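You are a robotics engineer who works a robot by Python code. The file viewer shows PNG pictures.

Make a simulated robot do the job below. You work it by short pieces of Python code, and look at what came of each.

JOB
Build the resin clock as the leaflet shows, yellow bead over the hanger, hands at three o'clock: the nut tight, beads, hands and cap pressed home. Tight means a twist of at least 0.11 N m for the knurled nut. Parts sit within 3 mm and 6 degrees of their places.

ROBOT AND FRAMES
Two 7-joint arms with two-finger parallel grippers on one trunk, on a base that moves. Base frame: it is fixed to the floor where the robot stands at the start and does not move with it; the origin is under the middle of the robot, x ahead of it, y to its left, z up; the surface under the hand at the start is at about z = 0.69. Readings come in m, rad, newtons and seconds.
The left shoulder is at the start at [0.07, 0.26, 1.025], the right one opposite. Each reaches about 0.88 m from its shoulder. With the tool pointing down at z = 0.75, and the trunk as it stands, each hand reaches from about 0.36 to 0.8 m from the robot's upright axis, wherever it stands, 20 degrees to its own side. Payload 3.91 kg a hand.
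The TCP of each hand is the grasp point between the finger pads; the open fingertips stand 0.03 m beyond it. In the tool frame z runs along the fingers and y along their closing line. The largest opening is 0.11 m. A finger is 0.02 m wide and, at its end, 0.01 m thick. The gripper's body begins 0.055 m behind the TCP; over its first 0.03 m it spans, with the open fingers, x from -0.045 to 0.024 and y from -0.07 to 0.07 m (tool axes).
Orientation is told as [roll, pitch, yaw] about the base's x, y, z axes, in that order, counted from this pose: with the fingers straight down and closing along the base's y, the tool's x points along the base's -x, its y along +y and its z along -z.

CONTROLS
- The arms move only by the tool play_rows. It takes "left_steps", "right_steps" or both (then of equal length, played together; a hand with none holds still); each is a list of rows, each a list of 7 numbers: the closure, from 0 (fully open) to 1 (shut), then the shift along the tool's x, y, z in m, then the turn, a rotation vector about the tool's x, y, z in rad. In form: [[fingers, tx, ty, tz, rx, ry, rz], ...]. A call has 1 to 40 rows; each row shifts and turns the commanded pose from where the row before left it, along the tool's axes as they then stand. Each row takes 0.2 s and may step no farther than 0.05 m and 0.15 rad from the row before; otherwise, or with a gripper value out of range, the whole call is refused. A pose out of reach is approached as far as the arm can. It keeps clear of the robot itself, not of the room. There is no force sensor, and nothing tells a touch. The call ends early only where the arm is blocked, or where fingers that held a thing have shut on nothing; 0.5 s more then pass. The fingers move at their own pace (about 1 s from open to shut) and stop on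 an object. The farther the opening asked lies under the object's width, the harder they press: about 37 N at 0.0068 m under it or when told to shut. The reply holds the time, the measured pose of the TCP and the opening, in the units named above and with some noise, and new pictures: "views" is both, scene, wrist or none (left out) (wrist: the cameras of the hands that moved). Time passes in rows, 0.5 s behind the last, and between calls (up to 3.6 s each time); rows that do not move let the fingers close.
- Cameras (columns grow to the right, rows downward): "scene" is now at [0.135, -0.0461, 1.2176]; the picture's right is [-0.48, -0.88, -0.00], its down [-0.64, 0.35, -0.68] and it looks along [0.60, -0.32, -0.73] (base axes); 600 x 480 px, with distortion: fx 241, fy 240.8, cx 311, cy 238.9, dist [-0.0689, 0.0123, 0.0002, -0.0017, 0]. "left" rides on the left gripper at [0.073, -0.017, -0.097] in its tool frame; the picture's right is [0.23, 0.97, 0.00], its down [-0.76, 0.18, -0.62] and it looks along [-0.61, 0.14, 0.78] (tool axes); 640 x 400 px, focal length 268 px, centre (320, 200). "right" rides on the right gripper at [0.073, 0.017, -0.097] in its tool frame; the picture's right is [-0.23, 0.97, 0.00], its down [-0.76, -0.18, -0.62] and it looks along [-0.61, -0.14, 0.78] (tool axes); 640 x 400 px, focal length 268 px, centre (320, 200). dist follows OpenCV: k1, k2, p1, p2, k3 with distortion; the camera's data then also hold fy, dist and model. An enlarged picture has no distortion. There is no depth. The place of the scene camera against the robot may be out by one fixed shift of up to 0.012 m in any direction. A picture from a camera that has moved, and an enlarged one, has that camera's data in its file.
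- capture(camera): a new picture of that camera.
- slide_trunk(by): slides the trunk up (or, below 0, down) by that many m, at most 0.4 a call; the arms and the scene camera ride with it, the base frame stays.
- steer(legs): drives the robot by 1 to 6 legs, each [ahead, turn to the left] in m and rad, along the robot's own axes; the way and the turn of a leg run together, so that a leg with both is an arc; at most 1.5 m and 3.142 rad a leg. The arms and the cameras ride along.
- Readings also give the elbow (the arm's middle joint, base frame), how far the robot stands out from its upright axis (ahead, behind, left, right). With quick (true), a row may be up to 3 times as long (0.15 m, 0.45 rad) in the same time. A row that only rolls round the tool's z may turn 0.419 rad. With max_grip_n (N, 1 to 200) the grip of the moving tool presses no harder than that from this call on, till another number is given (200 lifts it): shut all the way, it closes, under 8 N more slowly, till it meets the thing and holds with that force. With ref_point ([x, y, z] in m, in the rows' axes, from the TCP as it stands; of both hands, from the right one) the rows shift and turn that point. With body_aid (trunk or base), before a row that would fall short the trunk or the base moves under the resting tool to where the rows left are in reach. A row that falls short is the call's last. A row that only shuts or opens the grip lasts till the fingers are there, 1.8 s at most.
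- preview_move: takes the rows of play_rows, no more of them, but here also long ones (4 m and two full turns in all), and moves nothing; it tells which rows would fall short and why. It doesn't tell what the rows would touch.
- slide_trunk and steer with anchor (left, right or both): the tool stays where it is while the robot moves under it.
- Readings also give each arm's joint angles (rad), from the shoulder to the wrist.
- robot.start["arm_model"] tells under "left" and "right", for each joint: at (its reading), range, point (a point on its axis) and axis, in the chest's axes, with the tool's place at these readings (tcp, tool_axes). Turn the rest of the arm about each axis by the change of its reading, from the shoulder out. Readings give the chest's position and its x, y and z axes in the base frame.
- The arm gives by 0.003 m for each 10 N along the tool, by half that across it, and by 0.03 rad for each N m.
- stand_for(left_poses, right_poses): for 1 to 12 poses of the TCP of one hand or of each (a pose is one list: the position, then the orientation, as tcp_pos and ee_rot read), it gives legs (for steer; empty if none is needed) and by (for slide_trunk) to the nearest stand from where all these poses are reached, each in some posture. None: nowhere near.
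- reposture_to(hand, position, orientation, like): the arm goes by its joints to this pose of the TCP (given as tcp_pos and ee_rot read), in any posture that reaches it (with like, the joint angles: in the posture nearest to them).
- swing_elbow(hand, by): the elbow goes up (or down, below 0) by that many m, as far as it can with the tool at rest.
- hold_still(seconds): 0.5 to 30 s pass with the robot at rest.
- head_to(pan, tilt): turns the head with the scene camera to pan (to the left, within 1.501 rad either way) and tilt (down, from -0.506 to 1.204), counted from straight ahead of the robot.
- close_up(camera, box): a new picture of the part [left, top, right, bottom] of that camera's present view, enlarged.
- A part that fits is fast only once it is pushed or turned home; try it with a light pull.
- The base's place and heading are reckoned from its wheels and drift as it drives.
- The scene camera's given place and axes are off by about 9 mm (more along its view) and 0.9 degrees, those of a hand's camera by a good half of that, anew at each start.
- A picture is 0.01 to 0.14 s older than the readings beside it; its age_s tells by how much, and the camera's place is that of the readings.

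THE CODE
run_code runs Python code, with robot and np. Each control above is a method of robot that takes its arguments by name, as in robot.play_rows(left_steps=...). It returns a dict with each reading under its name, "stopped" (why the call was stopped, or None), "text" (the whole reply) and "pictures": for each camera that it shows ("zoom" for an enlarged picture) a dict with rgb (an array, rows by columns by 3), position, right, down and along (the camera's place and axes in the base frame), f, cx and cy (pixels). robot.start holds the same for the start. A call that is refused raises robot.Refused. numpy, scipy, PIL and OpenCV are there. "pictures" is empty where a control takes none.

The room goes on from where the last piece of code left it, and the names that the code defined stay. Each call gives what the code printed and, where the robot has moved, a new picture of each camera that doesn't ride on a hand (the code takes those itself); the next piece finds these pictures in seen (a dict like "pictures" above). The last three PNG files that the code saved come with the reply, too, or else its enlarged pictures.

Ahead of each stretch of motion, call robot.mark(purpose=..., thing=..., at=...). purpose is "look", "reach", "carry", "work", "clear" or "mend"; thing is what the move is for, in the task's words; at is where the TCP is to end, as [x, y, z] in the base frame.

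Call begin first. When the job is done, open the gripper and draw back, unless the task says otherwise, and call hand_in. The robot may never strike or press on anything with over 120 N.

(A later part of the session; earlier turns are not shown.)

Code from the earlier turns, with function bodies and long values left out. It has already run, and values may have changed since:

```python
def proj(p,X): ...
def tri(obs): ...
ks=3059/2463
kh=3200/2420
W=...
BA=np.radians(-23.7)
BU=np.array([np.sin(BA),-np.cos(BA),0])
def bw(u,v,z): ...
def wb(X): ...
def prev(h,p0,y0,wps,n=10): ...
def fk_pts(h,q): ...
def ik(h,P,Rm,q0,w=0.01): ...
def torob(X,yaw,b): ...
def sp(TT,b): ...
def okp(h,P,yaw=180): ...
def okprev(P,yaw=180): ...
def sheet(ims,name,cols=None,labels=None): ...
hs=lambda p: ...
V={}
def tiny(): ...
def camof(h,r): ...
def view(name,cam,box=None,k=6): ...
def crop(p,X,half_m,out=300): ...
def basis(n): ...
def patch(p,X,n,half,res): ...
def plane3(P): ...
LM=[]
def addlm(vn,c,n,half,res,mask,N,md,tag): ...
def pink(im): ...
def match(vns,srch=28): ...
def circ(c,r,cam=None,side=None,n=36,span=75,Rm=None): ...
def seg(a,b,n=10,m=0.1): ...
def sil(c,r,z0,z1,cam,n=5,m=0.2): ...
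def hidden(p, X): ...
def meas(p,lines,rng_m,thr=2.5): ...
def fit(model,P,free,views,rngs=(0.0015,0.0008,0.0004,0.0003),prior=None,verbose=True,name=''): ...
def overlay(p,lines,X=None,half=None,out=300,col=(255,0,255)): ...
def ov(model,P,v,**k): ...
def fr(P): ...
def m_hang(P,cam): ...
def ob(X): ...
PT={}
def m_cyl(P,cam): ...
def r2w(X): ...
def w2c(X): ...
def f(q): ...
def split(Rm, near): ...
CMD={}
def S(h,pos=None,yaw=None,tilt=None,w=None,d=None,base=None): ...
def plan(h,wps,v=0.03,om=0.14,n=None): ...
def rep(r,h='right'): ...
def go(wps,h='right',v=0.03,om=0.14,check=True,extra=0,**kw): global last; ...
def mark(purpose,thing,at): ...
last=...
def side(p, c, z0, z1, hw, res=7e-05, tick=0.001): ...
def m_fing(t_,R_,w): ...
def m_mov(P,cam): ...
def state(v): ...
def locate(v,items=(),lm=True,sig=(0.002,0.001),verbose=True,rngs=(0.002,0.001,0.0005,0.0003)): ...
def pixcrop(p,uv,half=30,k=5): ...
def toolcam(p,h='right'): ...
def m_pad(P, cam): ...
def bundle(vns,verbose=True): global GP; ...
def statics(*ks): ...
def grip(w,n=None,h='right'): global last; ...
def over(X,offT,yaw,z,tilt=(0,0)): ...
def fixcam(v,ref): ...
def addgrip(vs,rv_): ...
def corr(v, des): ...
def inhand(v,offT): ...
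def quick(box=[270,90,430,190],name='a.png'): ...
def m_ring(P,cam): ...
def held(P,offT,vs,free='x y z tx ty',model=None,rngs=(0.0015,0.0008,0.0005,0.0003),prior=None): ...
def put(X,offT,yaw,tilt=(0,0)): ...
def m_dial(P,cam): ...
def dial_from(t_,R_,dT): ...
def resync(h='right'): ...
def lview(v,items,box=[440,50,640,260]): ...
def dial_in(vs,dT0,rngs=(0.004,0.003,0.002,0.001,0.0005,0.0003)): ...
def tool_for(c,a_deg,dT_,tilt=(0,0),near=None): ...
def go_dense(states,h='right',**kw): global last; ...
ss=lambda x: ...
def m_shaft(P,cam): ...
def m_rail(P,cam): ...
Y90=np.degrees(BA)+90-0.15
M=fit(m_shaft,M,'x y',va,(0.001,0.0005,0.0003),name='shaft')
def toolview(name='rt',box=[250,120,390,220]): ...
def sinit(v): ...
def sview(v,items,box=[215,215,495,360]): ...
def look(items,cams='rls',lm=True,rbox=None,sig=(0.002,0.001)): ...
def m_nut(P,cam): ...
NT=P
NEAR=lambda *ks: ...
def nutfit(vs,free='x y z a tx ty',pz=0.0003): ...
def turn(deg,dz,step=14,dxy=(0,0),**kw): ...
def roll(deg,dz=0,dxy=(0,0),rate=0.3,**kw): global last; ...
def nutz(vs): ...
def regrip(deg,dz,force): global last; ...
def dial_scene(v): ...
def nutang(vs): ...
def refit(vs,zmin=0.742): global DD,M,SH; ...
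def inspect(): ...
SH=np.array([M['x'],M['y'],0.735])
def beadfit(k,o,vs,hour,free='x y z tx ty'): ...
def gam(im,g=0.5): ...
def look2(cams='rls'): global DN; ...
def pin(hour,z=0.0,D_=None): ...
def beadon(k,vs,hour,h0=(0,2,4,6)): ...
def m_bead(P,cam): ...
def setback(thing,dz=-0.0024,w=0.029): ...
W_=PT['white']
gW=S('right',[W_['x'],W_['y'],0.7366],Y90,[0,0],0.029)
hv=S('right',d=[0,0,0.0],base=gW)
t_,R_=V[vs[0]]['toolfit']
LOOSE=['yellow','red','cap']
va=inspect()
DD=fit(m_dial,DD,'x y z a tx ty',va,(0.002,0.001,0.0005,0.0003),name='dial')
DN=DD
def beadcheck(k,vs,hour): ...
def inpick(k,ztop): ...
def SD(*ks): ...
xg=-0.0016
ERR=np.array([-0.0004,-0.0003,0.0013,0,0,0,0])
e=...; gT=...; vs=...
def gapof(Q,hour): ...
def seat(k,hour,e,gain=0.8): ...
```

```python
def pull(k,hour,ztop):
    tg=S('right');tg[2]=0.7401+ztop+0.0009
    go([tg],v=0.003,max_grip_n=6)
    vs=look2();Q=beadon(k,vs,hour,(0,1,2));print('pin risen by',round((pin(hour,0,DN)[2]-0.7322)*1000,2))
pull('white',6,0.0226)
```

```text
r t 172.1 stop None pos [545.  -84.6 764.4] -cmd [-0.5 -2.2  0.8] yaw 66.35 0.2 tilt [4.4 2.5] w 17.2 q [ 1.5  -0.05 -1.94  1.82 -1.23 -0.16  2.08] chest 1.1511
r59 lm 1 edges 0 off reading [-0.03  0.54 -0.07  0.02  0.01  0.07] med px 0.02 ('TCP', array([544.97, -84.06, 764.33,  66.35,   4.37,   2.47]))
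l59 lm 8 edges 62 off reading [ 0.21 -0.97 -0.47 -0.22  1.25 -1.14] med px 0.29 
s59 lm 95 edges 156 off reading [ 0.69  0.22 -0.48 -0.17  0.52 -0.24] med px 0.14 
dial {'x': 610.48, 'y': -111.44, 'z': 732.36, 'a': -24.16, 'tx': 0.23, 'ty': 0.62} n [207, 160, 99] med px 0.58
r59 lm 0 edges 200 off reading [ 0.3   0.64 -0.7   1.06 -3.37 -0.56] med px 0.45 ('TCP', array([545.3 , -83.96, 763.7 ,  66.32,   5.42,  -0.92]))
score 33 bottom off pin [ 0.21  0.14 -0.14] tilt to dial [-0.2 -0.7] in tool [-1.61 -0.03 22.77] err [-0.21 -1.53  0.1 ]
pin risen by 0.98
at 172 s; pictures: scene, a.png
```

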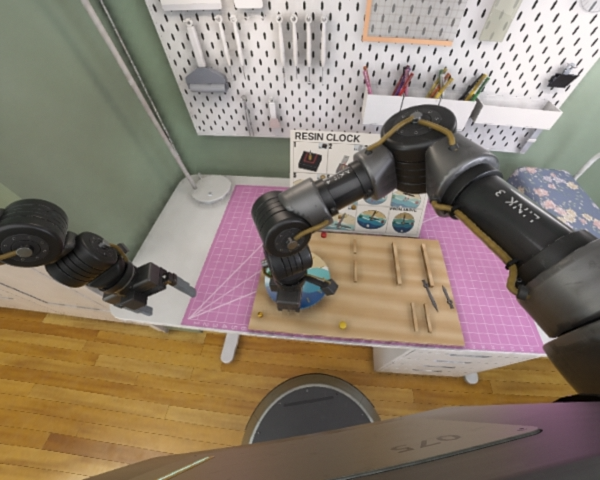

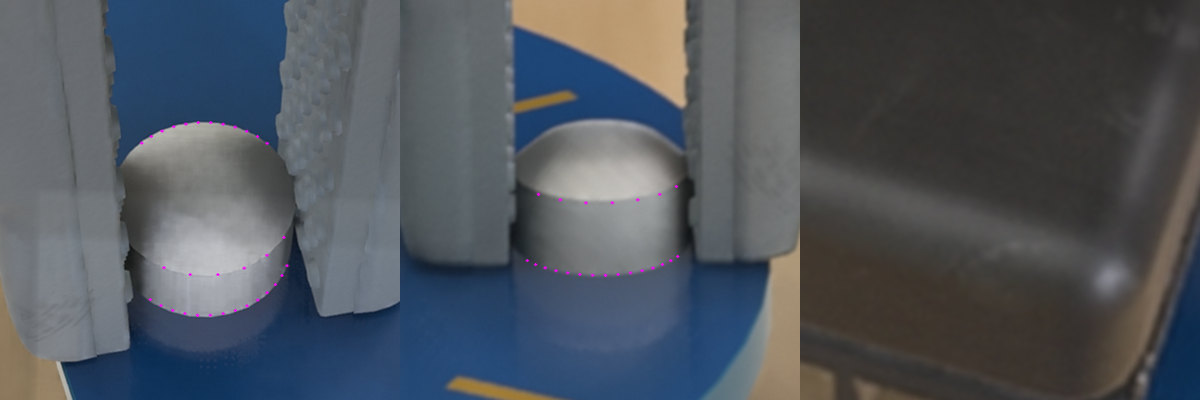

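```python
setback('white bead',-0.0008,0.027)
W_=PT['red'];gW=S('right',[W_['x'],W_['y'],0.7368],Y90,[0,0],0.027);gW[:3]+=[-0.0004,0.0004,0]
mark('reach','red bead',gW)
go([S('right',d=[0,-0.002,0.017]),S('right',[0.585,-0.135,0.795]),S('right',[0.68,-0.205,0.785]),S('right',d=[-0.004,0.002,0.02],base=gW),S('right',d=[0,0,0.006],base=gW),gW],v=[0.008,0.028,0.034,0.022,0.007,0.0035])
LOOSE=['yellow','cap']
vs=look(NEAR('red'),'r',sig=(0.001,0.0004));t_,R_=V[vs[0]]['toolfit'];o=R_.T@(np.array([W_['x'],W_['y'],W_['z']])-t_);print('bead in tool',o*1000)
va=inspect();DD=fit(m_dial,DD,'x y z a tx ty',va,(0.003,0.002,0.001,0.0005,0.0003),name='dial');DN=DD
beadcheck('green',va,9);beadcheck('white',va,6)
sheet([crop(V[vs[0]],[W_['x'],W_['y'],.71],0.035,400),crop(V[va[1]],pin(6,.004),0.02,400)],'a.png')
```

```text
r t 173.0 stop None pos [544.9 -84.4 764.3] -cmd [-0.6 -2.   1.5] yaw 66.29 0.14 tilt [ 4.8 -6.5] w 27.4 q [ 1.5  -0.05 -1.94  1.82 -1.23 -0.17  2.09] chest 1.1512
r t 176.4 stop None pos [ 735.9 -234.   737.6] -cmd [0.2 0.2 0.8] yaw 66.29 0.14 tilt [ 4.8 -6.5] w 27.4 q [ 1.49  0.07 -2.09  1.06 -1.06  0.17  1.29] chest 1.1534
r60 lm 8 edges 53 off reading [-0.76 -0.3  -0.03 -0.07 -0.07 -7.11] med px 1.43 ('TCP', array([ 735.14, -234.3 ,  737.57,   65.88,    4.68,   -6.58]))
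bead in tool [ 0.06916942 -0.9485404  24.80257993]
s60 lm 108 edges 103 off reading [ 0.55  0.28 -0.48 -0.22  0.41 -0.28] med px 0.15 
l60 lm 18 edges 97 off reading [-0.19 -0.68 -0.68 -2.43 -0.16 -1.04] med px 0.26 
dial {'x': 610.47, 'y': -111.02, 'z': 732.26, 'a': -24.27, 'tx': -0.06, 'ty': -0.15} n [245, 167] med px 0.26
green off place [-0.1  -0.04 -0.09]
white off place [ 0.1  -0.02 -0.19]
at 176 s; pictures: scene, a.png
```

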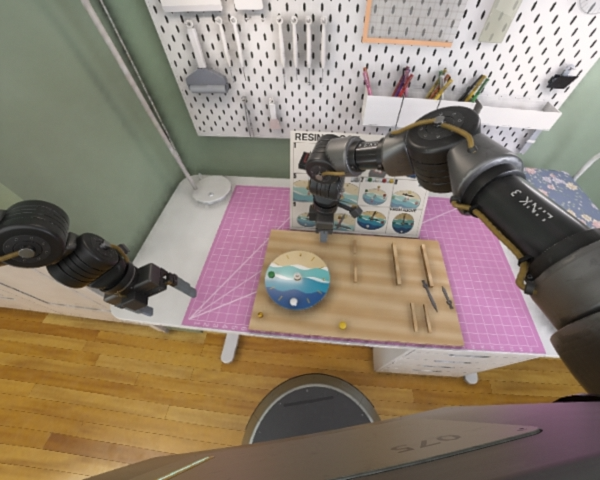

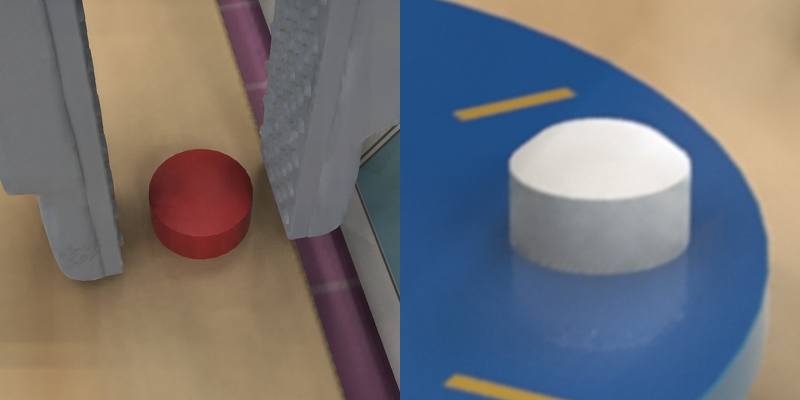

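```python
v=va[0];L=[l for l in LM if l['tag']=='leaf' and v in l['obs'] and l.get('ok',0)>=3];print('leaflet shift px',len(L),np.median([l['obs'][v]-proj(V[v],l['X']) for l in L],0))
grip(0.0,5);xg=0.0
gT=inpick('red',0.0245)
if 0.015<last['right_width']<0.0185:
    tg=put(pin(3,0.0165),gT,Y90)-ERR
    up=S('right',d=[-0.003,0.001,0.016]);mid=(up+tg)/2;mid[2]=0.779
    mark('carry','red bead',tg-[0,0,0.008,0,0,0,0])
    go([up,mid,S('right',d=[0.010,-0.004,0.005],base=tg),S('right',d=[0,0,0.002],base=tg),tg],v=[0.008,0.028,0.028,0.006,0.002])
    vs=look(SD(),'rl');Q,gT,e=beadfit('red',gT,vs,3)
```

```text
leaflet shift px 15 [-0.63662421 -0.05702379]
r t 178.0 stop None pos [ 735.2 -233.4  737.7] -cmd [-0.5  0.8  0.9] yaw 66.29 0.14 tilt [ 3.  -5.7] w 17.5 q [ 1.49  0.07 -2.09  1.06 -1.07  0.17  1.29] chest 1.1534
red {'x': 735.0, 'y': -233.94} n [37] med px 0.55
in tool [ 0.69779256  0.06903951 24.49623482]
r t 180.6 stop None pos [ 581.7 -175.2  773.3] -cmd [-0.3 -0.4  1.3] yaw 66.29 0.14 tilt [ 3.  -5.7] w 17.5 q [ 1.55  0.18 -1.97  1.84 -1.18 -0.13  1.88] chest 1.1505
r61 lm 7 edges 87 off reading [-0.12  0.12 -0.05 -2.38  1.34 -0.33] med px 0.47 ('TCP', array([ 581.58, -175.08,  773.25,   66.27,    0.59,   -4.33]))
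l61 lm 8 edges 246 off reading [ 0.1  -0.84 -0.31 -1.02  0.18 -1.33] med px 0.29 
held {'x': 581.71, 'y': -175.08, 'z': 747.59, 'tx': 0.14, 'ty': -1.68} n [28, 23] med px 0.31
in tool [-0.   -0.03 25.66]
bottom off pin [0.34 0.83 7.33] world [0.63 0.62 7.34] err [-0.44 -0.33  1.29]
at 181 s; pictures: scene, a.png
```

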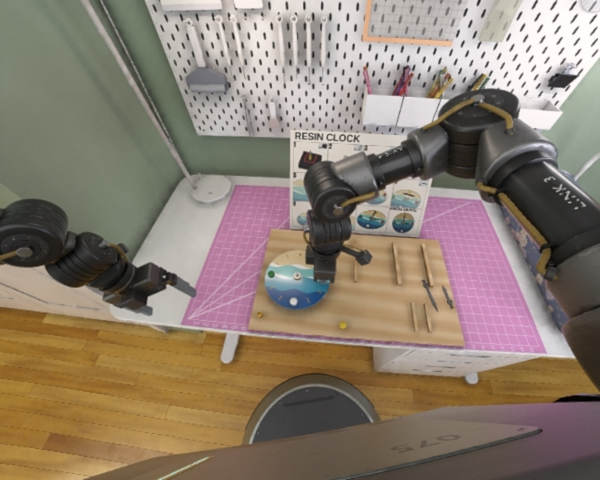

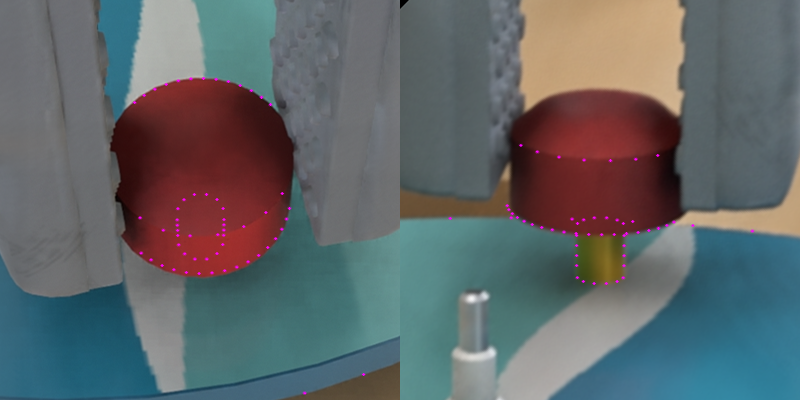

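```python
for k in ('red','yellow','white','green'): PT[k].update(r=0.009,h=0.0079)
locate(vs[0],[(m_dial,DD)],lm=False,sig=(0.001,0.0005))
Q,gT,e=beadfit('red',gT,vs,3)
if np.hypot(*e[:2])<0.0012: out=seat('red',3,e,0.7)
```

```text
r61 lm 0 edges 85 off reading [-0.31  0.07 -0.14  0.31 -2.73 -0.28] med px 0.31 ('TCP', array([ 581.39, -175.13,  773.16,   66.27,    3.27,   -8.41]))
held {'x': 581.5, 'y': -175.22, 'z': 747.88, 'tx': -0.29, 'ty': 0.13} n [35, 25] med px 0.15
in tool [ 0.2   0.02 25.28]
bottom off pin [-0.    0.45  7.63] world [0.16 0.42 7.63] err [-0.63 -0.38  1.21]
r t 182.1 stop None pos [ 581.6 -175.4  766.5] -cmd [-0.3 -0.4  2.7] yaw 66.29 0.14 tilt [ 3.  -5.7] w 17.5 q [ 1.53  0.18 -1.98  1.83 -1.18 -0.14  1.87] chest 1.1505
r62 lm 7 edges 1 off reading [-0.7  -0.83 -0.24  0.08  0.03 -0.02] med px 0.23 ('TCP', array([ 580.9 , -176.23,  766.26,   66.29,    3.05,   -5.64]))
l62 lm 7 edges 83 off reading [ 0.15 -0.79 -0.58 -1.67  0.65 -1.04] med px 0.18 
s62 lm 102 edges 102 off reading [ 0.82  0.3  -0.5  -0.25  0.58 -0.23] med px 0.13 
dial {'x': 610.3, 'y': -111.46, 'z': 732.09, 'a': -24.37, 'tx': 0.33, 'ty': -0.16} n [75, 153, 165] med px 0.46
r62 lm 0 edges 81 off reading [-0.21 -0.81 -0.88  7.31 -1.53 -1.8 ] med px 0.31 ('TCP', array([ 581.39, -176.21,  765.62,   66.19,   10.27,   -7.21]))
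score 59 bottom off pin [0.38 0.09 0.88] tilt to dial [-0.3  0.3] in tool [ 0.25  0.05 25.2 ] err [-0.52 -1.16  1.79]
r t 183.5 stop None pos [ 582.2 -176.8  763.1] -cmd [ 0.3 -1.8  5.8] yaw 66.29 0.14 tilt [ 2.2 -7.5] w 17.4 q [ 1.53  0.17 -1.98  1.82 -1.18 -0.15  1.86] chest 1.1512
r63 lm 7 edges 10 off reading [-1.18  0.89 -0.23 -0.04 -0.12 -1.28] med px 0.29 ('TCP', array([ 581.02, -175.91,  762.87,   66.22,    2.11,   -7.63]))
l63 lm 8 edges 84 off reading [-0.23 -1.48  0.13 -0.82 -0.15 -1.07] med px 0.19 
s63 lm 102 edges 103 off reading [ 0.66  0.2  -0.39 -0.13  0.51 -0.29] med px 0.14 
dial {'x': 610.31, 'y': -111.62, 'z': 732.48, 'a': -24.33, 'tx': 0.95, 'ty': -0.49} n [81, 150, 161] med px 0.38
r63 lm 0 edges 77 off reading [-1.18  0.72 -0.25  3.65 -1.13 -1.33] med px 0.26 ('TCP', array([ 581.02, -176.08,  762.85,   66.21,    5.8 ,   -8.64]))
score 55 bottom off pin [-0.06 -0.05  0.13] tilt to dial [-0.2  0.2] in tool [ 0.48  0.05 23.65] err [-0.89 -1.04  5.52]
at 184 s; pictures: scene, a.png
```

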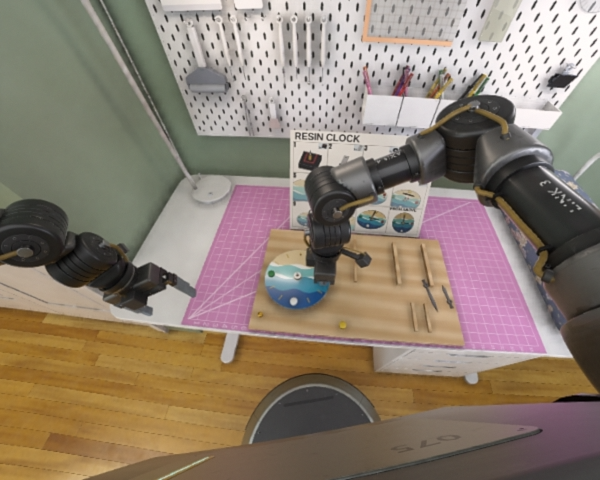

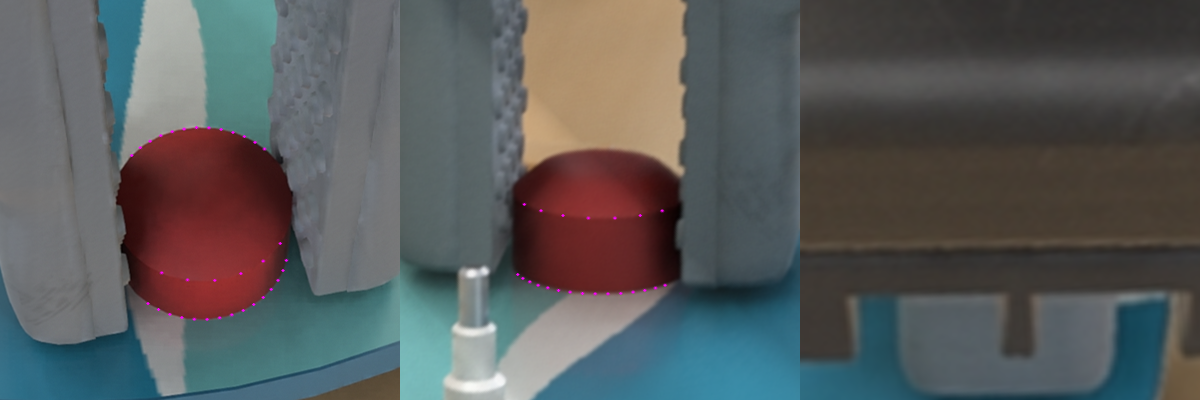

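```python
pull('red',3,0.0238)
```

```text
r t 184.4 stop None pos [ 581.5 -175.8  765.1] -cmd [-0.4 -0.8  0.3] yaw 66.41 0.26 tilt [ 3.  -5.7] w 17.4 q [ 1.53  0.17 -1.98  1.83 -1.18 -0.14  1.87] chest 1.1503
r64 lm 7 edges 8 off reading [-0.61  0.57 -0.33  0.03 -0.31 -1.95] med px 0.28 ('TCP', array([ 580.89, -175.23,  764.77,   66.29,    3.  ,   -5.98]))
l64 lm 8 edges 83 off reading [-0.05 -0.51  0.13 -0.67  0.06 -0.93] med px 0.18 
s64 lm 102 edges 104 off reading [ 0.78  0.04 -0.45 -0.06  0.5  -0.26] med px 0.14 
dial {'x': 610.48, 'y': -111.14, 'z': 732.42, 'a': -24.76, 'tx': -0.55, 'ty': 0.17} n [83, 146, 159] med px 0.25
r64 lm 0 edges 82 off reading [-0.73  0.56 -0.55  3.67 -3.33 -2.26] med px 0.23 ('TCP', array([ 580.77, -175.24,  764.55,   66.28,    6.63,   -9.01]))
score 54 bottom off pin [-0.03 -0.04  0.12] tilt to dial [-0.1  0. ] in tool [ 0.45  0.05 23.39] err [-1.14 -0.2  -0.25]
pin risen by 0.93
at 184 s; pictures: scene, a.png
```

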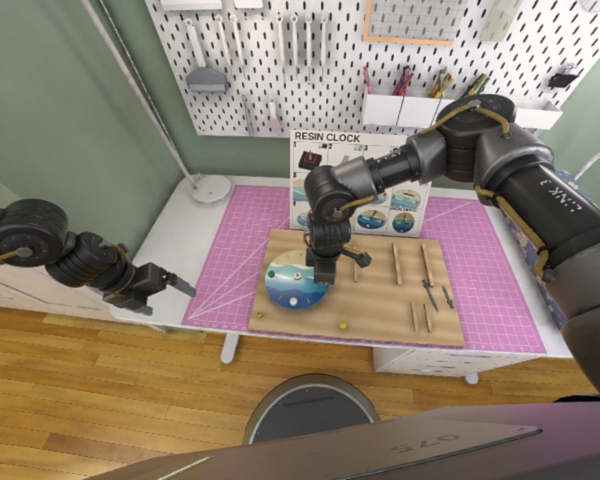

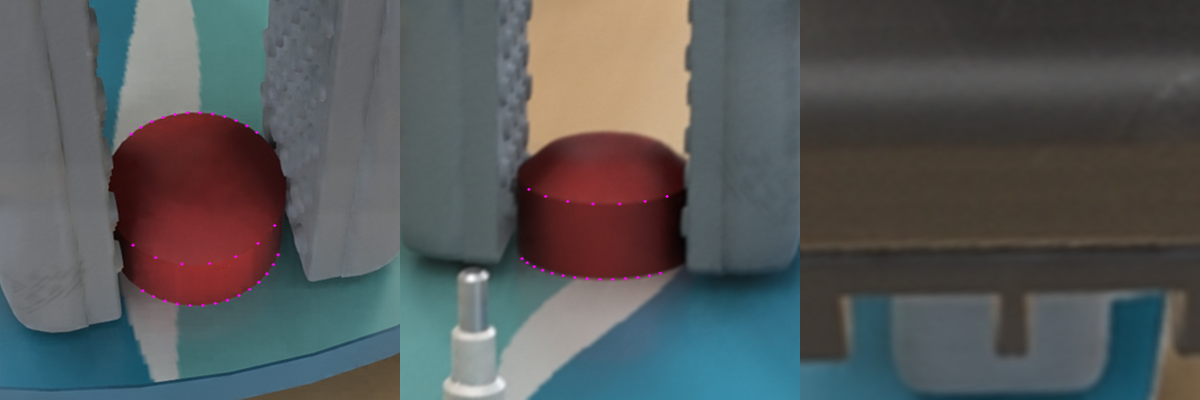

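```python
setback('red bead',-0.0008,0.028)
W_=PT['yellow'];gW=S('right',[W_['x'],W_['y'],0.7370],112,[0,0],0.028);gW[:3]+=[0.0004,0.0002,0]
mark('reach','yellow bead',gW)
go([S('right',d=[-0.001,-0.002,0.016]),S('right',[0.525,-0.186,0.780],88),S('right',d=[0.004,0,0.018],base=gW,yaw=110),S('right',d=[0,0,0.006],base=gW),gW],v=[0.008,0.026,0.026,0.007,0.0035])
LOOSE=['cap']
vs=look(NEAR('yellow'),'r',sig=(0.001,0.0004));t_,R_=V[vs[0]]['toolfit'];o=R_.T@(np.array([W_['x'],W_['y'],W_['z']])-t_);print('bead in tool',o*1000)
va=inspect();DD=fit(m_dial,DD,'x y z a tx ty',va,(0.003,0.002,0.001,0.0005,0.0003),name='dial');DN=DD
beadcheck('green',va,9);beadcheck('white',va,6);beadcheck('red',va,3)
sheet([crop(V[vs[0]],[W_['x'],W_['y'],.71],0.035,400),crop(V[va[1]],pin(3,.004),0.02,400)],'a.png')
```

```text
r t 185.3 stop None pos [ 582.  -177.   765.5] -cmd [ 0.1 -2.   1.5] yaw 66.23 0.08 tilt [ 0.2 -4.5] w 28.1 q [ 1.53  0.18 -1.98  1.83 -1.18 -0.14  1.87] chest 1.1505
r t 188.4 stop None pos [ 458.2 -181.8  738.4] -cmd [ 0.3 -0.8  1.4] yaw 111.96 -0.04 tilt [ 3.7 -3.9] w 28.1 q [ 1.46  0.16 -2.09  2.22 -1.2  -0.41  1.44] chest 1.1481
r65 lm 0 edges 53 off reading [-1.23 -0.1   0.43  0.03  0.01  0.  ] med px 0.18 ('TCP', array([ 456.97, -181.9 ,  738.83,  111.96,    3.75,   -3.87]))
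bead in tool [-0.39781969 -0.57518725 26.24918839]
s65 lm 105 edges 53 off reading [ 0.49 -0.02 -0.38  0.12  0.31 -0.06] med px 0.12 
l65 lm 18 edges 52 off reading [-0.07 -0.43  0.52 -0.42  0.28 -1.21] med px 0.31 
dial {'x': 610.6, 'y': -111.4, 'z': 732.05, 'a': -24.63, 'tx': 0.04, 'ty': -0.16} n [180, 148] med px 0.23
green off place [-0.04 -0.01  0.02]
white off place [0.08 0.05 0.03]
red off place [-1.28 -4.13 -1.46]
at 188 s; pictures: scene, a.png
```

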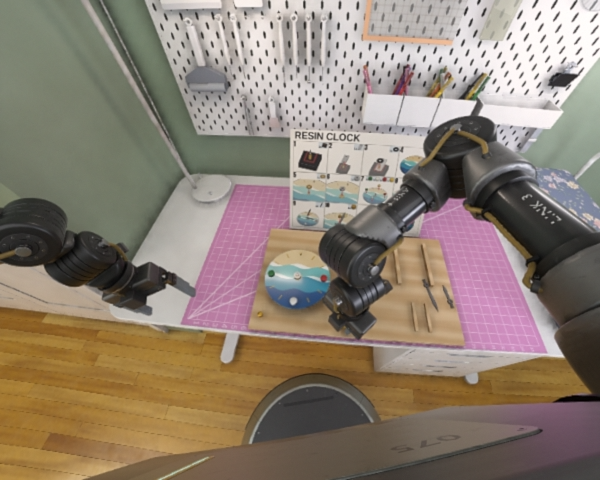

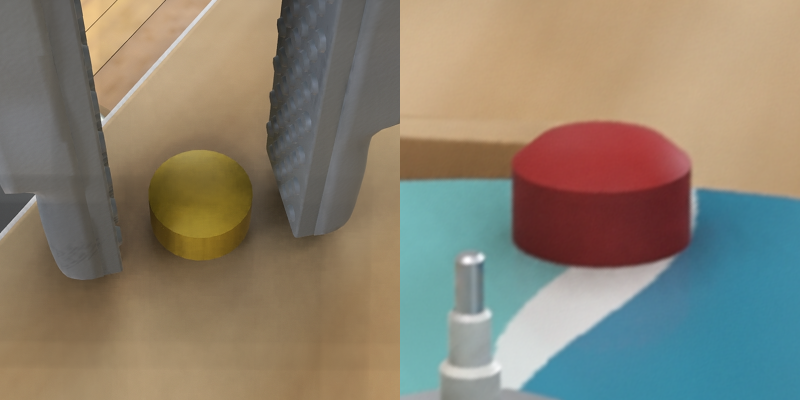

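```python
a=S('right',d=[0,0,-0.0012]);go_dense([a,S('right',w=0,base=a)],max_grip_n=5);xg=-0.0004
gT=inpick('yellow',0.025)
YY=160
if 0.015<last['right_width']<0.0185:
    tg=put(pin(0,0.0165),gT,YY)-np.array([0.0002,0,0.0013,0,0,0,0])
    up=S('right',d=[0.002,0,0.016]);mid=(up+tg)/2;mid[2]=0.792;mid[1]-=0.004
    mark('carry','yellow bead',tg-[0,0,0.008,0,0,0,0])
    go([up,mid,S('right',d=[-0.012,-0.003,0.006],base=tg,yaw=YY-1),S('right',d=[0,0,0.002],base=tg),tg],v=[0.008,0.032,0.032,0.006,0.002])
    vs=look(SD(),'rs');Q,gT,e=beadfit('yellow',gT,vs,0)
```

```text
r t 189.7 stop None pos [ 457.6 -182.6  737.4] -cmd [-0.3 -1.6  1.6] yaw 111.96 -0.04 tilt [ 3.7 -3.9] w 17.3 q [ 1.45  0.16 -2.09  2.21 -1.2  -0.41  1.44] chest 1.1481
yellow {'x': 457.47, 'y': -181.63} n [33] med px 0.56
in tool [-0.90054731 -0.11707657 25.0015865 ]
r t 192.8 stop None pos [ 674.6 -141.   775. ] -cmd [-1.   0.4  2.6] yaw 159.91 -0.09 tilt [ 2.8 -1. ] w 17.3 q [ 1.59 -0.01 -2.08  1.4  -1.07  0.11  0.03] chest 1.155
r66 lm 30 edges 94 off reading [-0.35 -0.38  0.26 -0.07  1.21 -0.66] med px 0.46 ('TCP', array([ 674.25, -141.38,  775.26,  159.87,    2.74,    0.17]))
s66 lm 105 edges 257 off reading [ 0.2  -0.25 -0.43  0.32 -0.03 -0.02] med px 0.12 
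held {'x': 673.91, 'y': -141.27, 'z': 751.16, 'tx': -0.51, 'ty': -0.38} n [31, 23] med px 0.15
in tool [-0.34  0.07 24.1 ]
bottom off pin [-0.83 -0.79 10.96] world [-1.11 -0.37 10.96] err [-1.38  0.01  2.85]
at 193 s; pictures: scene, a.png
```

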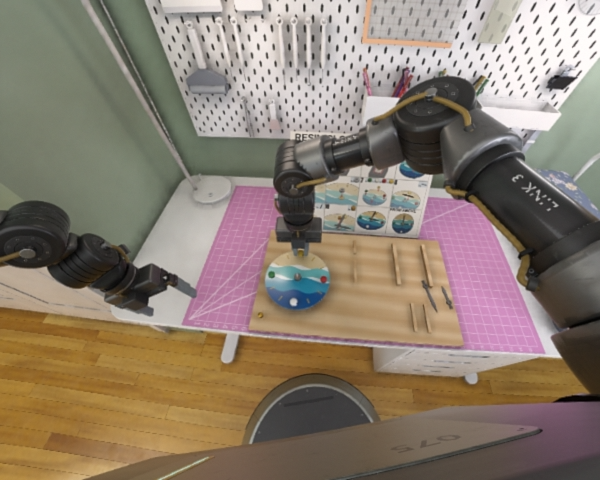

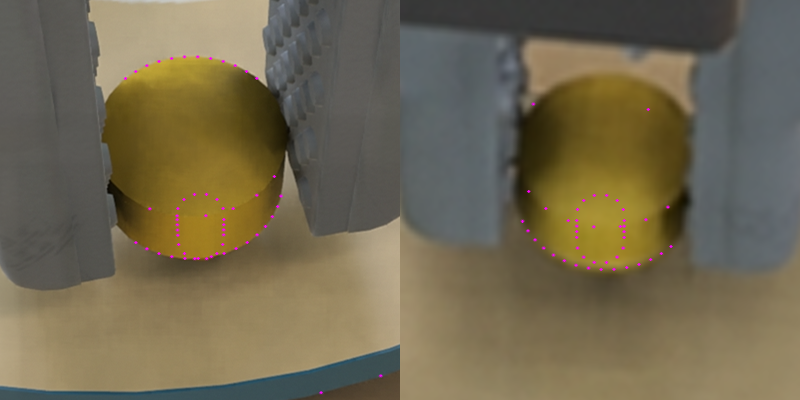

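```python
go([S('right',d=[0.0008,0.0003,-0.003])],v=0.0012)
vs=look(SD(),'rs');Q,gT,e=beadfit('yellow',gT,vs,0)
if np.hypot(*e[:2])<0.0009 and e[2]>0.0062: out=seat('yellow',0,e,0.7)
```

```text
r t 193.7 stop None pos [ 675.4 -142.3  771.3] -cmd [-1.  -1.2  1.9] yaw 159.8 -0.2 tilt [ 2.8 -1. ] w 17.3 q [ 1.59 -0.02 -2.08  1.39 -1.07  0.1   0.02] chest 1.155
r67 lm 30 edges 90 off reading [ 0.06  0.24  0.71 -0.3   0.27  0.43] med px 0.47 ('TCP', array([ 675.46, -142.06,  772.01,  159.82,    2.52,   -0.76]))
s67 lm 105 edges 249 off reading [ 0.38  0.09 -0.45  0.07  0.14  0.02] med px 0.12 
held {'x': 675.1, 'y': -141.93, 'z': 747.84, 'tx': -0.46, 'ty': -0.41} n [32, 23] med px 0.13
in tool [-0.38  0.06 24.18]
bottom off pin [ 0.52 -0.89  7.63] world [ 0.08 -1.03  7.63] err [-0.97 -0.97  2.61]
at 194 s; pictures: scene, a.png
```

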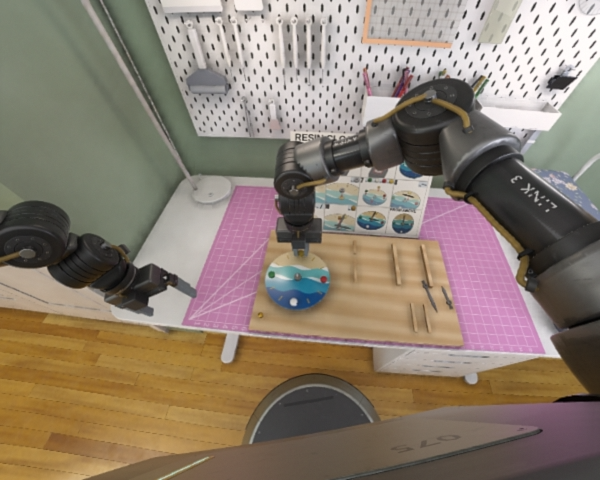

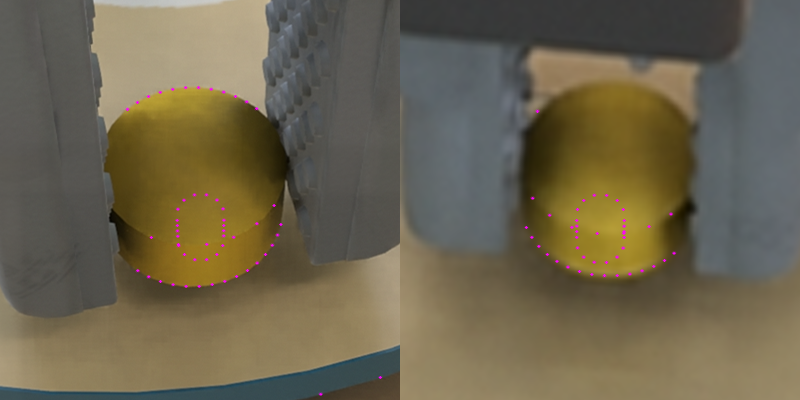

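```python
d=np.array([0,0.0007,0])
go([S('right',d=d+[0,0,-0.001]),S('right',d=d+[0,0,-e[2]-0.0003])],v=[0.0008,0.0017])
vs=look2('rs');Q=beadon('yellow',vs,0);g=gapof(Q,0)
if g[2]<0.002 and np.hypot(*g[:2])<0.001:
    tg=S('right',d=[0,0,-0.0065]);mark('work','yellow bead',tg)
    c=CMD['right'].copy();go_dense([c]+[c+(tg-c)*s for s in (.25,.5,.75,1)],max_grip_n=15)
    vs=look2('rs');Q=beadon('yellow',vs,0,(0,1))
```

```text
r t 195.1 stop None pos [ 676.2 -141.3  765.5] -cmd [-0.2 -0.9  4. ] yaw 159.8 -0.2 tilt [ 2.8 -1. ] w 17.3 q [ 1.57 -0.02 -2.08  1.37 -1.06  0.1   0.02] chest 1.1551
r68 lm 26 edges 0 off reading [-0.63 -0.11 -0.35 -0.81  0.51  0.2 ] med px 0.36 ('TCP', array([ 675.57, -141.41,  765.15,  159.81,    2.  ,   -0.52]))
s68 lm 105 edges 52 off reading [ 0.63 -0.02 -0.4   0.15  0.36 -0.05] med px 0.11 
dial {'x': 610.83, 'y': -111.58, 'z': 732.38, 'a': -24.69, 'tx': 0.16, 'ty': 0.39} n [90, 194] med px 0.23
r68 lm 0 edges 85 off reading [-0.62 -0.05 -0.51 -0.56  2.99  0.98] med px 0.33 ('TCP', array([ 675.58, -141.35,  764.99,  159.85,    2.26,    1.96]))
score 54 bottom off pin [-0.01 -0.11  1.14] tilt to dial [-0.7 -0.7] in tool [-0.34  0.07 24.11] err [-0.86 -0.96  3.51]
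r t 196.4 stop None pos [ 677.1 -140.7  760.9] -cmd [ 0.7 -0.3  5.9] yaw 160.09 0.09 tilt [ 3.  -6.4] w 17.3 q [ 1.57 -0.02 -2.09  1.36 -1.06  0.09  0.01] chest 1.1546
r69 lm 18 edges 0 off reading [-0.59 -1.06  0.72 -1.9   3.48 -2.46] med px 0.46 ('TCP', array([ 676.51, -141.76,  761.62,  159.94,    1.09,   -2.93]))
s69 lm 105 edges 52 off reading [ 0.47 -0.07 -0.36  0.11  0.25 -0.09] med px 0.11 
dial {'x': 610.91, 'y': -111.67, 'z': 735.26, 'a': -24.42, 'tx': 2.09, 'ty': 2.86} n [55, 208] med px 0.38
r69 lm 0 edges 42 off reading [  2.5   -0.59   4.36 -28.    -9.58   9.57] med px 0.53 ('TCP', array([ 679.6 , -141.29,  765.26,  160.64,  -24.9 ,  -16.09]))
score 30 bottom off pin [ 1.11  0.34 -1.19] tilt to dial [ 2.1 -1.7] in tool [-3.35  0.78 27.62] err [ 3.17 -0.9  10.28]
at 196 s; pictures: scene, a.png
```

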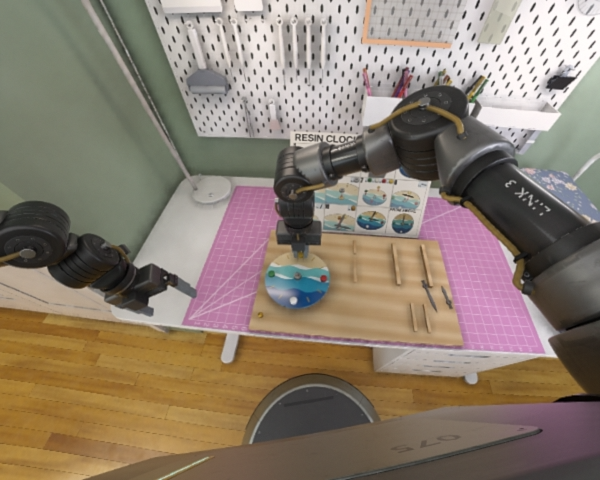

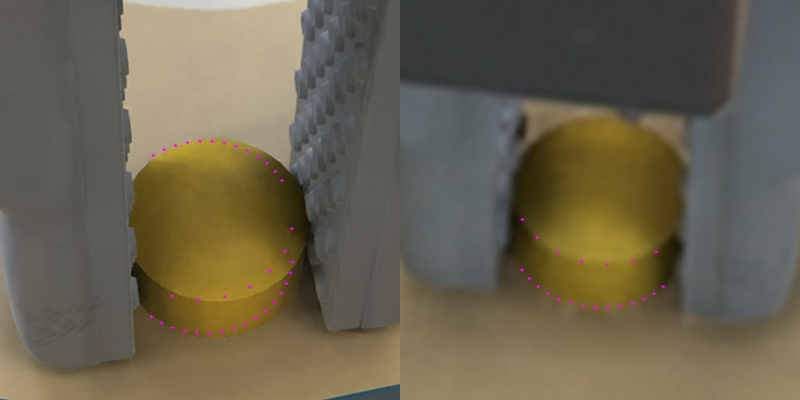

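```python
locate(vs[0],[],sig=(0.001,0.0008));locate(vs[1],NEAR('cap'))
lview('l69',NEAR('cap'),[380,0,640,290])
DN=fit(m_dial,dict(DD,z=0.7345,tx=0.018,ty=0.04,x=DD['x']+0.0005),'x y z a tx ty',['s69','l69'],(0.004,0.003,0.002,0.001,0.0006,0.0003),name='dial')
DN=fit(m_dial,DN,'x y z a tx ty',['r69','s69','l69'],(0.002,0.001,0.0006,0.0003),name='dial')
locate('r69',[(m_dial,DN)],lm=False,sig=(0.002,0.001))
Q=beadon('yellow',['r69','s69'],0,(0,1))
sheet([ov(m_dial,DN,'l69',X=SH,half=(0.1,0.05),out=800)],'b.png')
```

```text
r69 lm 11 edges 0 off reading [-1.04 -0.75  0.22 -0.96  0.12 -3.55] med px 0.8 ('TCP', array([ 676.06, -141.45,  761.12,  159.88,    2.02,   -6.29]))
s69 lm 75 edges 52 off reading [  1.89   8.71  -1.32 -13.09   1.85  -3.31] med px 0.15 
l69 lm 16 edges 51 off reading [ 0.01 -0.89 -0.5  -2.02  0.09 -1.83] med px 0.28 
dial {'x': 611.34, 'y': -111.63, 'z': 734.44, 'a': -24.66, 'tx': 1.29, 'ty': 2.9} n [206, 143] med px 0.21
dial {'x': 611.36, 'y': -111.65, 'z': 734.39, 'a': -24.65, 'tx': 1.31, 'ty': 2.94} n [74, 207, 146] med px 0.26
r69 lm 0 edges 83 off reading [-0.67 -0.71  0.54 -1.51  5.9  -1.03] med px 0.36 ('TCP', array([ 676.43, -141.41,  761.44,  160.03,    1.48,   -0.51]))
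score 52 bottom off pin [0.03 0.02 0.11] tilt to dial [-0.2 -0.2] in tool [-0.28  0.06 23.03] err [-0.01 -1.02  6.46]
at 196 s; pictures: a.png, b.png
```

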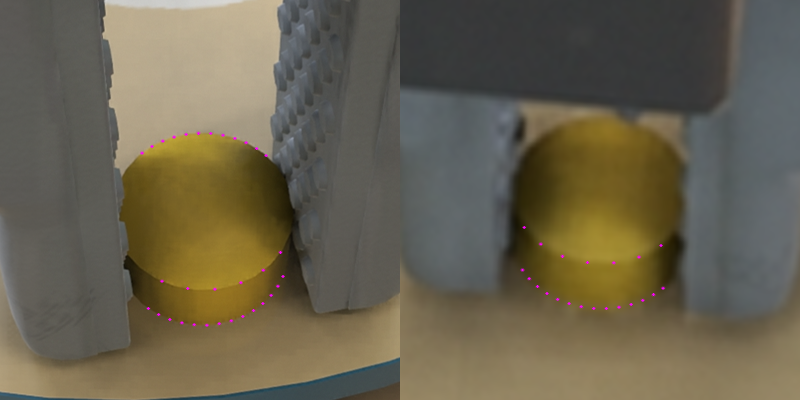

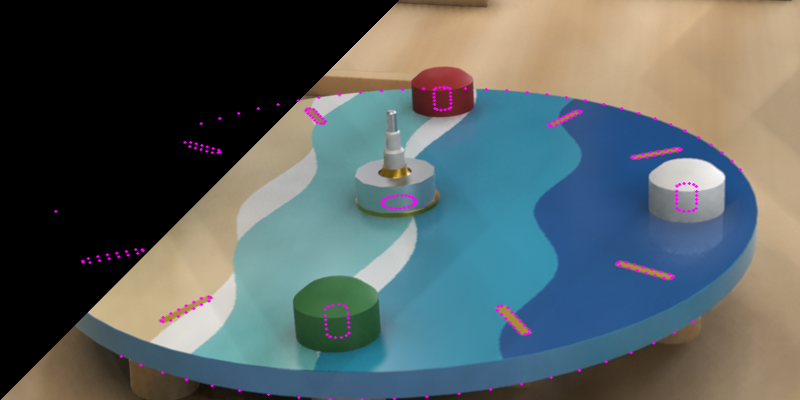

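```python
tg=S('right',d=[-0.0006,0.0002,0]);tg[2]=0.7401+0.0231+0.0007
go([tg],v=0.002,max_grip_n=6)
vs=look2('rls');Q=beadon('yellow',[vs[0],vs[2]],0,(0,1,2));print('pin risen by',round((pin(0,0,DN)[2]-0.7322)*1000,2))
```

```text
r t 197.7 stop None pos [ 675.8 -141.9  764.4] -cmd [-0.  -1.7  0.5] yaw 160.08 0.08 tilt [ 3.7 -4.5] w 17.3 q [ 1.57 -0.02 -2.08  1.38 -1.06  0.09  0.02] chest 1.1547
r70 lm 23 edges 0 off reading [-0.89  0.42  0.35 -2.12  0.99 -1.68] med px 0.46 ('TCP', array([ 674.91, -141.48,  764.75,  159.99,    1.55,   -3.54]))
l70 lm 9 edges 52 off reading [ 0.72 -0.72 -0.38 -0.24 -0.43 -0.8 ] med px 0.31 
s70 lm 105 edges 52 off reading [ 0.62 -0.03 -0.44  0.13  0.42 -0.08] med px 0.12 
dial {'x': 610.2, 'y': -111.5, 'z': 732.53, 'a': -24.84, 'tx': -0.37, 'ty': -1.08} n [88, 151, 197] med px 0.38
r70 lm 0 edges 65 off reading [ -2.67  -0.44   0.15  10.45 -43.13 -10.76] med px 0.65 ('TCP', array([ 673.13, -142.34,  764.55,  159.47,   13.85,  -47.74]))
score 44 bottom off pin [ 0.15 -0.62  0.3 ] tilt to dial [ 0.7 -2.6] in tool [-0.29  0.04 22.45] err [-2.71 -2.15  0.65]
pin risen by 1.73
at 198 s; pictures: scene, a.png
```

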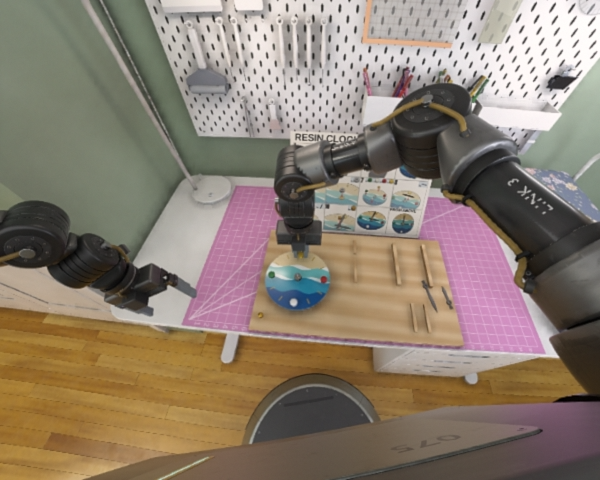

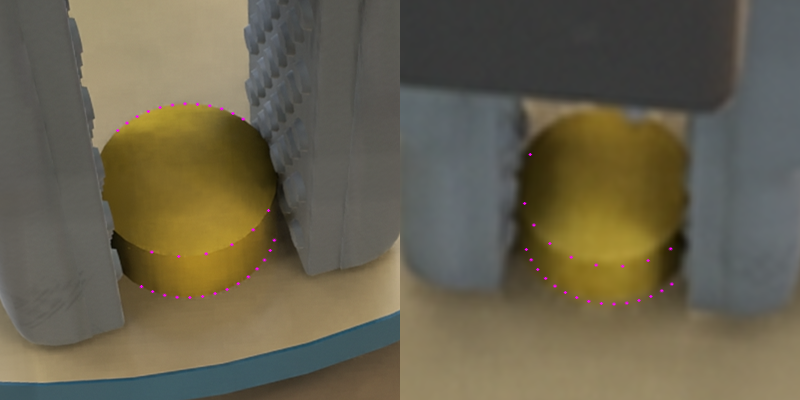

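```python
def m_hand(P,cam):
    F_,Rm_=fr(P);cl_=Rm_.T@(cam-F_(0,0));L=[];hb=-P['h'];ht=hb+P['t']
    for s in (1,-1):
        for t0,t1 in ((40,65),(65,90),(90,115),(115,140)):
            t=s*np.radians(np.linspace(t0+3,t1-3,4));n=np.array([np.cos(t.mean()),np.sin(t.mean()),0]);z=hb if P['cs'](cam)@n>0 else 0
            L.append(np.stack([P['r']*np.cos(t),P['r']*np.sin(t),0*t+z],1))
        for (x0,y0,x1,y1,k) in ((.0075,P['w0'],P['l1'],P['w1'],12),(P['l1'],P['w1'],P['l'],0,8),(-P['lt'],P['w3'],-.0075,P['w2'],5)):
            n=np.array([-(y1-y0),s*(x1-x0),0]);z=hb if P['cs'](cam)@n>0 else ht;L.append(seg([x0,s*y0,z],[x1,s*y1,z],k,0.15))
    z=hb if P['cs'](cam)[0]<-P['lt'] else ht;L.append(seg([-P['lt'],-P['w3'],z],[-P['lt'],P['w3'],z],5,0.15))
    if P.get('hole',1): L.append(circ([0,0,0],P['ri'],n=20))
    return [F_(0,0)+l@Rm_.T for l in L]
def mh(P,cam):
    F_,Rm_=fr(P);c=Rm_.T@(cam-F_(0,0));return m_hand(dict(P,cs=lambda _:c),cam)
X=bw(255.3,-54.5,0.708);HH=dict(x=X[0],y=X[1],z=X[2],a=BA+np.radians(10),r=.0069,ri=.0028,h=.0033,t=.002,w0=.0028,w1=.0042,l1=.034,l=.048,lt=.018,w2=.0028,w3=.004)
X=bw(197,-10.5,0.708);MH=dict(HH,x=X[0],y=X[1],a=BA+np.radians(-165),ri=.0019,l1=.055,l=.077)
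for P,hub,tip in ((HH,'hhub','htip'),(MH,'mhub','mtip')):
    a=tri([(V[c+'0'],*(np.array(uv)*(ks if c=='s' else kh))) for c,uv in W[hub].items()])[0];b=tri([(V[c+'0'],*(np.array(uv)*(ks if c=='s' else kh))) for c,uv in W[tip].items()])[0]
    P.update(x=a[0],y=a[1],a=np.arctan2(b[1]-a[1],b[0]-a[0]),l=np.linalg.norm((b-a)[:2]));P['l1']=P['l']*0.72
fr_='x y z a r ri h t w0 w1 l1 l lt w2 w3'
HH=fit(mh,HH,fr_,['s0','r0','s1'],(0.0015,0.001,0.0006,0.0004),name='hour',prior={'t':.001});MH=fit(mh,MH,fr_,['s0','r0','s1','l1','l0'],(0.0015,0.001,0.0006,0.0004),name='minute',prior={'t':.001})
print(wb([HH['x'],HH['y'],0]),wb([MH['x'],MH['y'],0]))
sheet([gam(ov(mh,HH,'s0',out=450),0.7),gam(ov(mh,MH,'r0',out=450),0.7),gam(crop(V['l27'],[MH['x'],MH['y'],.707],0.022,450),0.6)],'a.png')
```

```text
hour {'x': 416.99, 'y': -478.3, 'z': 708.78, 'a': -13.11, 'r': 6.95, 'ri': 2.69, 'h': 3.93, 't': 2.57, 'w0': 3.01, 'w1': 4.7, 'l1': 35.01, 'l': 49.63, 'lt': 17.91, 'w2': 3.17, 'w3': 4.4} n [107, 107, 107] med px 0.13
minute {'x': 480.62, 'y': -443.84, 'z': 708.85, 'a': 170.47, 'r': 7.0, 'ri': 1.76, 'h': 3.97, 't': 2.51, 'w0': 2.95, 'w1': 4.69, 'l1': 54.56, 'l': 77.25, 'lt': 17.9, 'w2': 3.04, 'w3': 4.3} n [107, 97, 106, 89, 88] med px 0.13
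[256.  -47.5   0. ] [198.8  -3.1   0. ]
at 198 s; pictures: a.png
```

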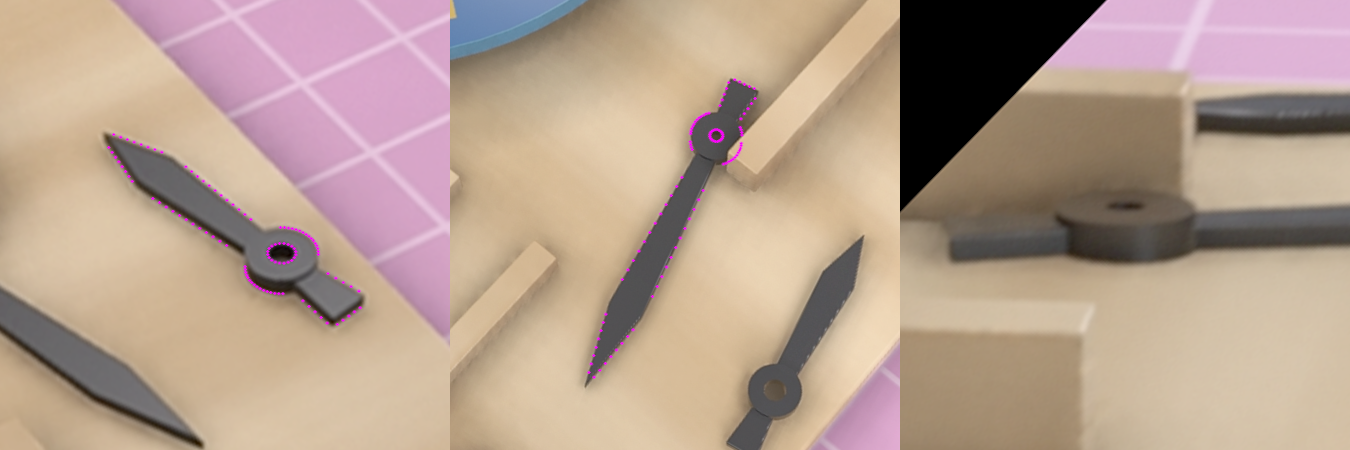

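```python
setback('yellow bead',-0.0014,0.026)
yh=np.degrees(HH['a'])+180;gW=S('right',[HH['x'],HH['y'],0.7348],yh,[0,0],0.026);gW[:3]+=[0.0006,0.0004,0]
mark('reach','hour hand',gW)
up=S('right',d=[-0.001,-0.001,0.017]);mid=(up+gW)/2;mid[2]=0.782
go([up,mid,S('right',d=[0.003,0.004,0.02],base=gW),S('right',d=[0,0,0.005],base=gW),gW],v=[0.008,0.038,0.036,0.007,0.003])
vs=look([(mh,HH),(mh,MH)],'r',sig=(0.001,0.0004));t_,R_=V[vs[0]]['toolfit'];o=R_.T@(np.array([HH['x'],HH['y'],HH['z']])-t_);print('hub in tool',o*1000)
va=inspect();DD=fit(m_dial,DD,'x y z a tx ty',va,(0.003,0.002,0.001,0.0005,0.0003),name='dial');DN=DD
for k,h in (('green',9),('white',6),('red',3)): beadcheck(k,va,h)
NQ=None
for a in (0,10,20): NQ=fit(m_nut,dict(NT,x=DD['x']+.0007,y=DD['y'],z=.7402,a=np.radians(a),hole=0),'x y z a',va,(0.001,0.0006,0.0004,0.0003),name='nut')
sheet([crop(V[vs[0]],[HH['x'],HH['y'],.708],0.035,400),crop(V[va[0]],SH,0.1,400)],'a.png')
```

```text
r t 198.8 stop None pos [ 675.7 -141.2  763.9] -cmd [-0.1 -1.   1.4] yaw 159.97 -0.03 tilt [ 3.7 -4.5] w 26.2 q [ 1.57 -0.02 -2.08  1.38 -1.06  0.09  0.02] chest 1.1548
r t 202.9 stop None pos [ 417.6 -478.7  735.7] -cmd [ 0.  -0.8  0.9] yaw 166.79 -0.1 tilt [1.9 3.7] w 26.2 q [ 1.48  1.14 -2.13  2.15 -1.03 -0.37 -0.61] chest 1.1546
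r71 lm 14 edges 180 off reading [-0.54 -0.12  0.48 -1.66  0.35  1.17] med px 0.75 ('TCP', array([ 417.06, -478.82,  736.18,  166.85,    0.23,    4.01]))
hub in tool [-0.08122022 -0.51313935 27.39987285]
s71 lm 91 edges 52 off reading [ 0.52 -0.16 -0.35  0.21  0.4  -0.12] med px 0.15 
l71 lm 19 edges 52 off reading [ 0.68 -0.54 -0.28 -1.15 -0.05 -0.95] med px 0.34 
dial {'x': 610.56, 'y': -111.53, 'z': 732.14, 'a': -24.73, 'tx': -0.01, 'ty': -0.17} n [204, 149] med px 0.23
green off place [-0.06 -0.02  0.01]
white off place [0.07 0.   0.  ]
red off place [0.   0.08 0.18]
nut {'x': 611.06, 'y': -111.78, 'z': 740.22, 'a': 9.62} n [60, 55] med px 0.2
nut {'x': 611.05, 'y': -111.78, 'z': 740.22, 'a': 10.45} n [60, 56] med px 0.18
nut {'x': 611.05, 'y': -111.78, 'z': 740.22, 'a': 10.82} n [60, 56] med px 0.19
at 203 s; pictures: scene, a.png
```

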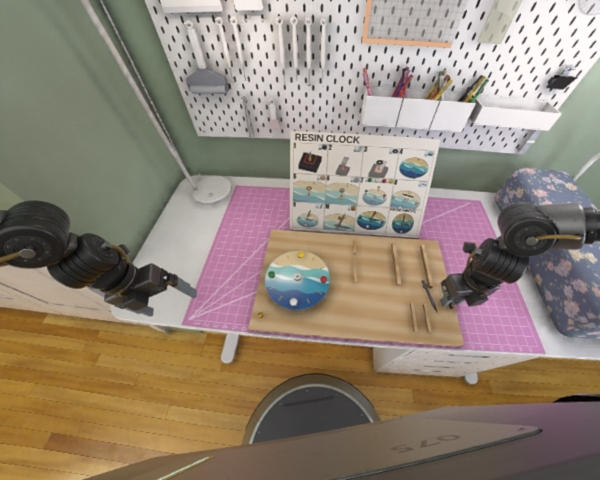

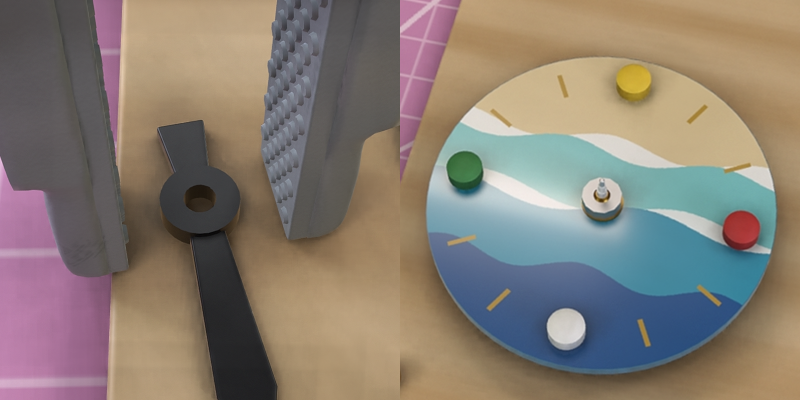

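```python
sD=fr(DD)[1].T@(np.array([NQ['x'],NQ['y'],NQ['z']])-fr(DD)[0](0,0));print(sD*1000)
def setshaft():
    global SH,M
    X=fr(DD)[0](*sD);SH=np.array([X[0],X[1],0.735]);M=dict(M,x=X[0],y=X[1])
setshaft()
grip(0.0,5)
hT=np.array([-0.0001,0,0.0274])
mark('carry','hour hand',[SH[0],SH[1],0.773])
go([S('right',d=[0.001,0.001,0.011])],v=0.004)
vs=toolview('rt',[240,30,400,230])
def handfit(H0,hT,vs,da=180,pz=0.002):
    return held(dict(H0,a=np.radians(state(vs[0])[3]-da)),hT,vs,'x y z a tx ty',model=mh,rngs=(0.003,0.002,0.001,0.0005,0.0003),prior={'z':pz})
Q,o=handfit(HH,hT,vs);print('turn in grip',np.degrees(Q['a'])+180-state('rt')[3])
sheet([ov(mh,Q,'rt',out=500)],'a.png')
```

```text
[ 0.57276707 -0.00999181  8.0843282 ]
r t 204.7 stop None pos [ 417.4 -478.7  735.7] -cmd [-0.2 -0.8  0.9] yaw 167.13 0.24 tilt [-1.6 -2.7] w 13.5 q [ 1.48  1.14 -2.13  2.15 -1.02 -0.38 -0.62] chest 1.1546
r t 205.7 stop None pos [ 418.6 -477.8  746.1] -cmd [ 0.  -0.9  0.3] yaw 167.13 0.24 tilt [-1.6 -2.7] w 13.5 q [ 1.5   1.15 -2.12  2.18 -1.06 -0.36 -0.59] chest 1.1546
held {'x': 419.19, 'y': -478.17, 'z': 719.74, 'a': -12.64, 'tx': 1.77, 'ty': -0.52} n [77] med px 0.13
in tool [ 0.58  0.21 26.36]
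turn in grip 0.23078509245769396
at 206 s; pictures: scene, a.png
```

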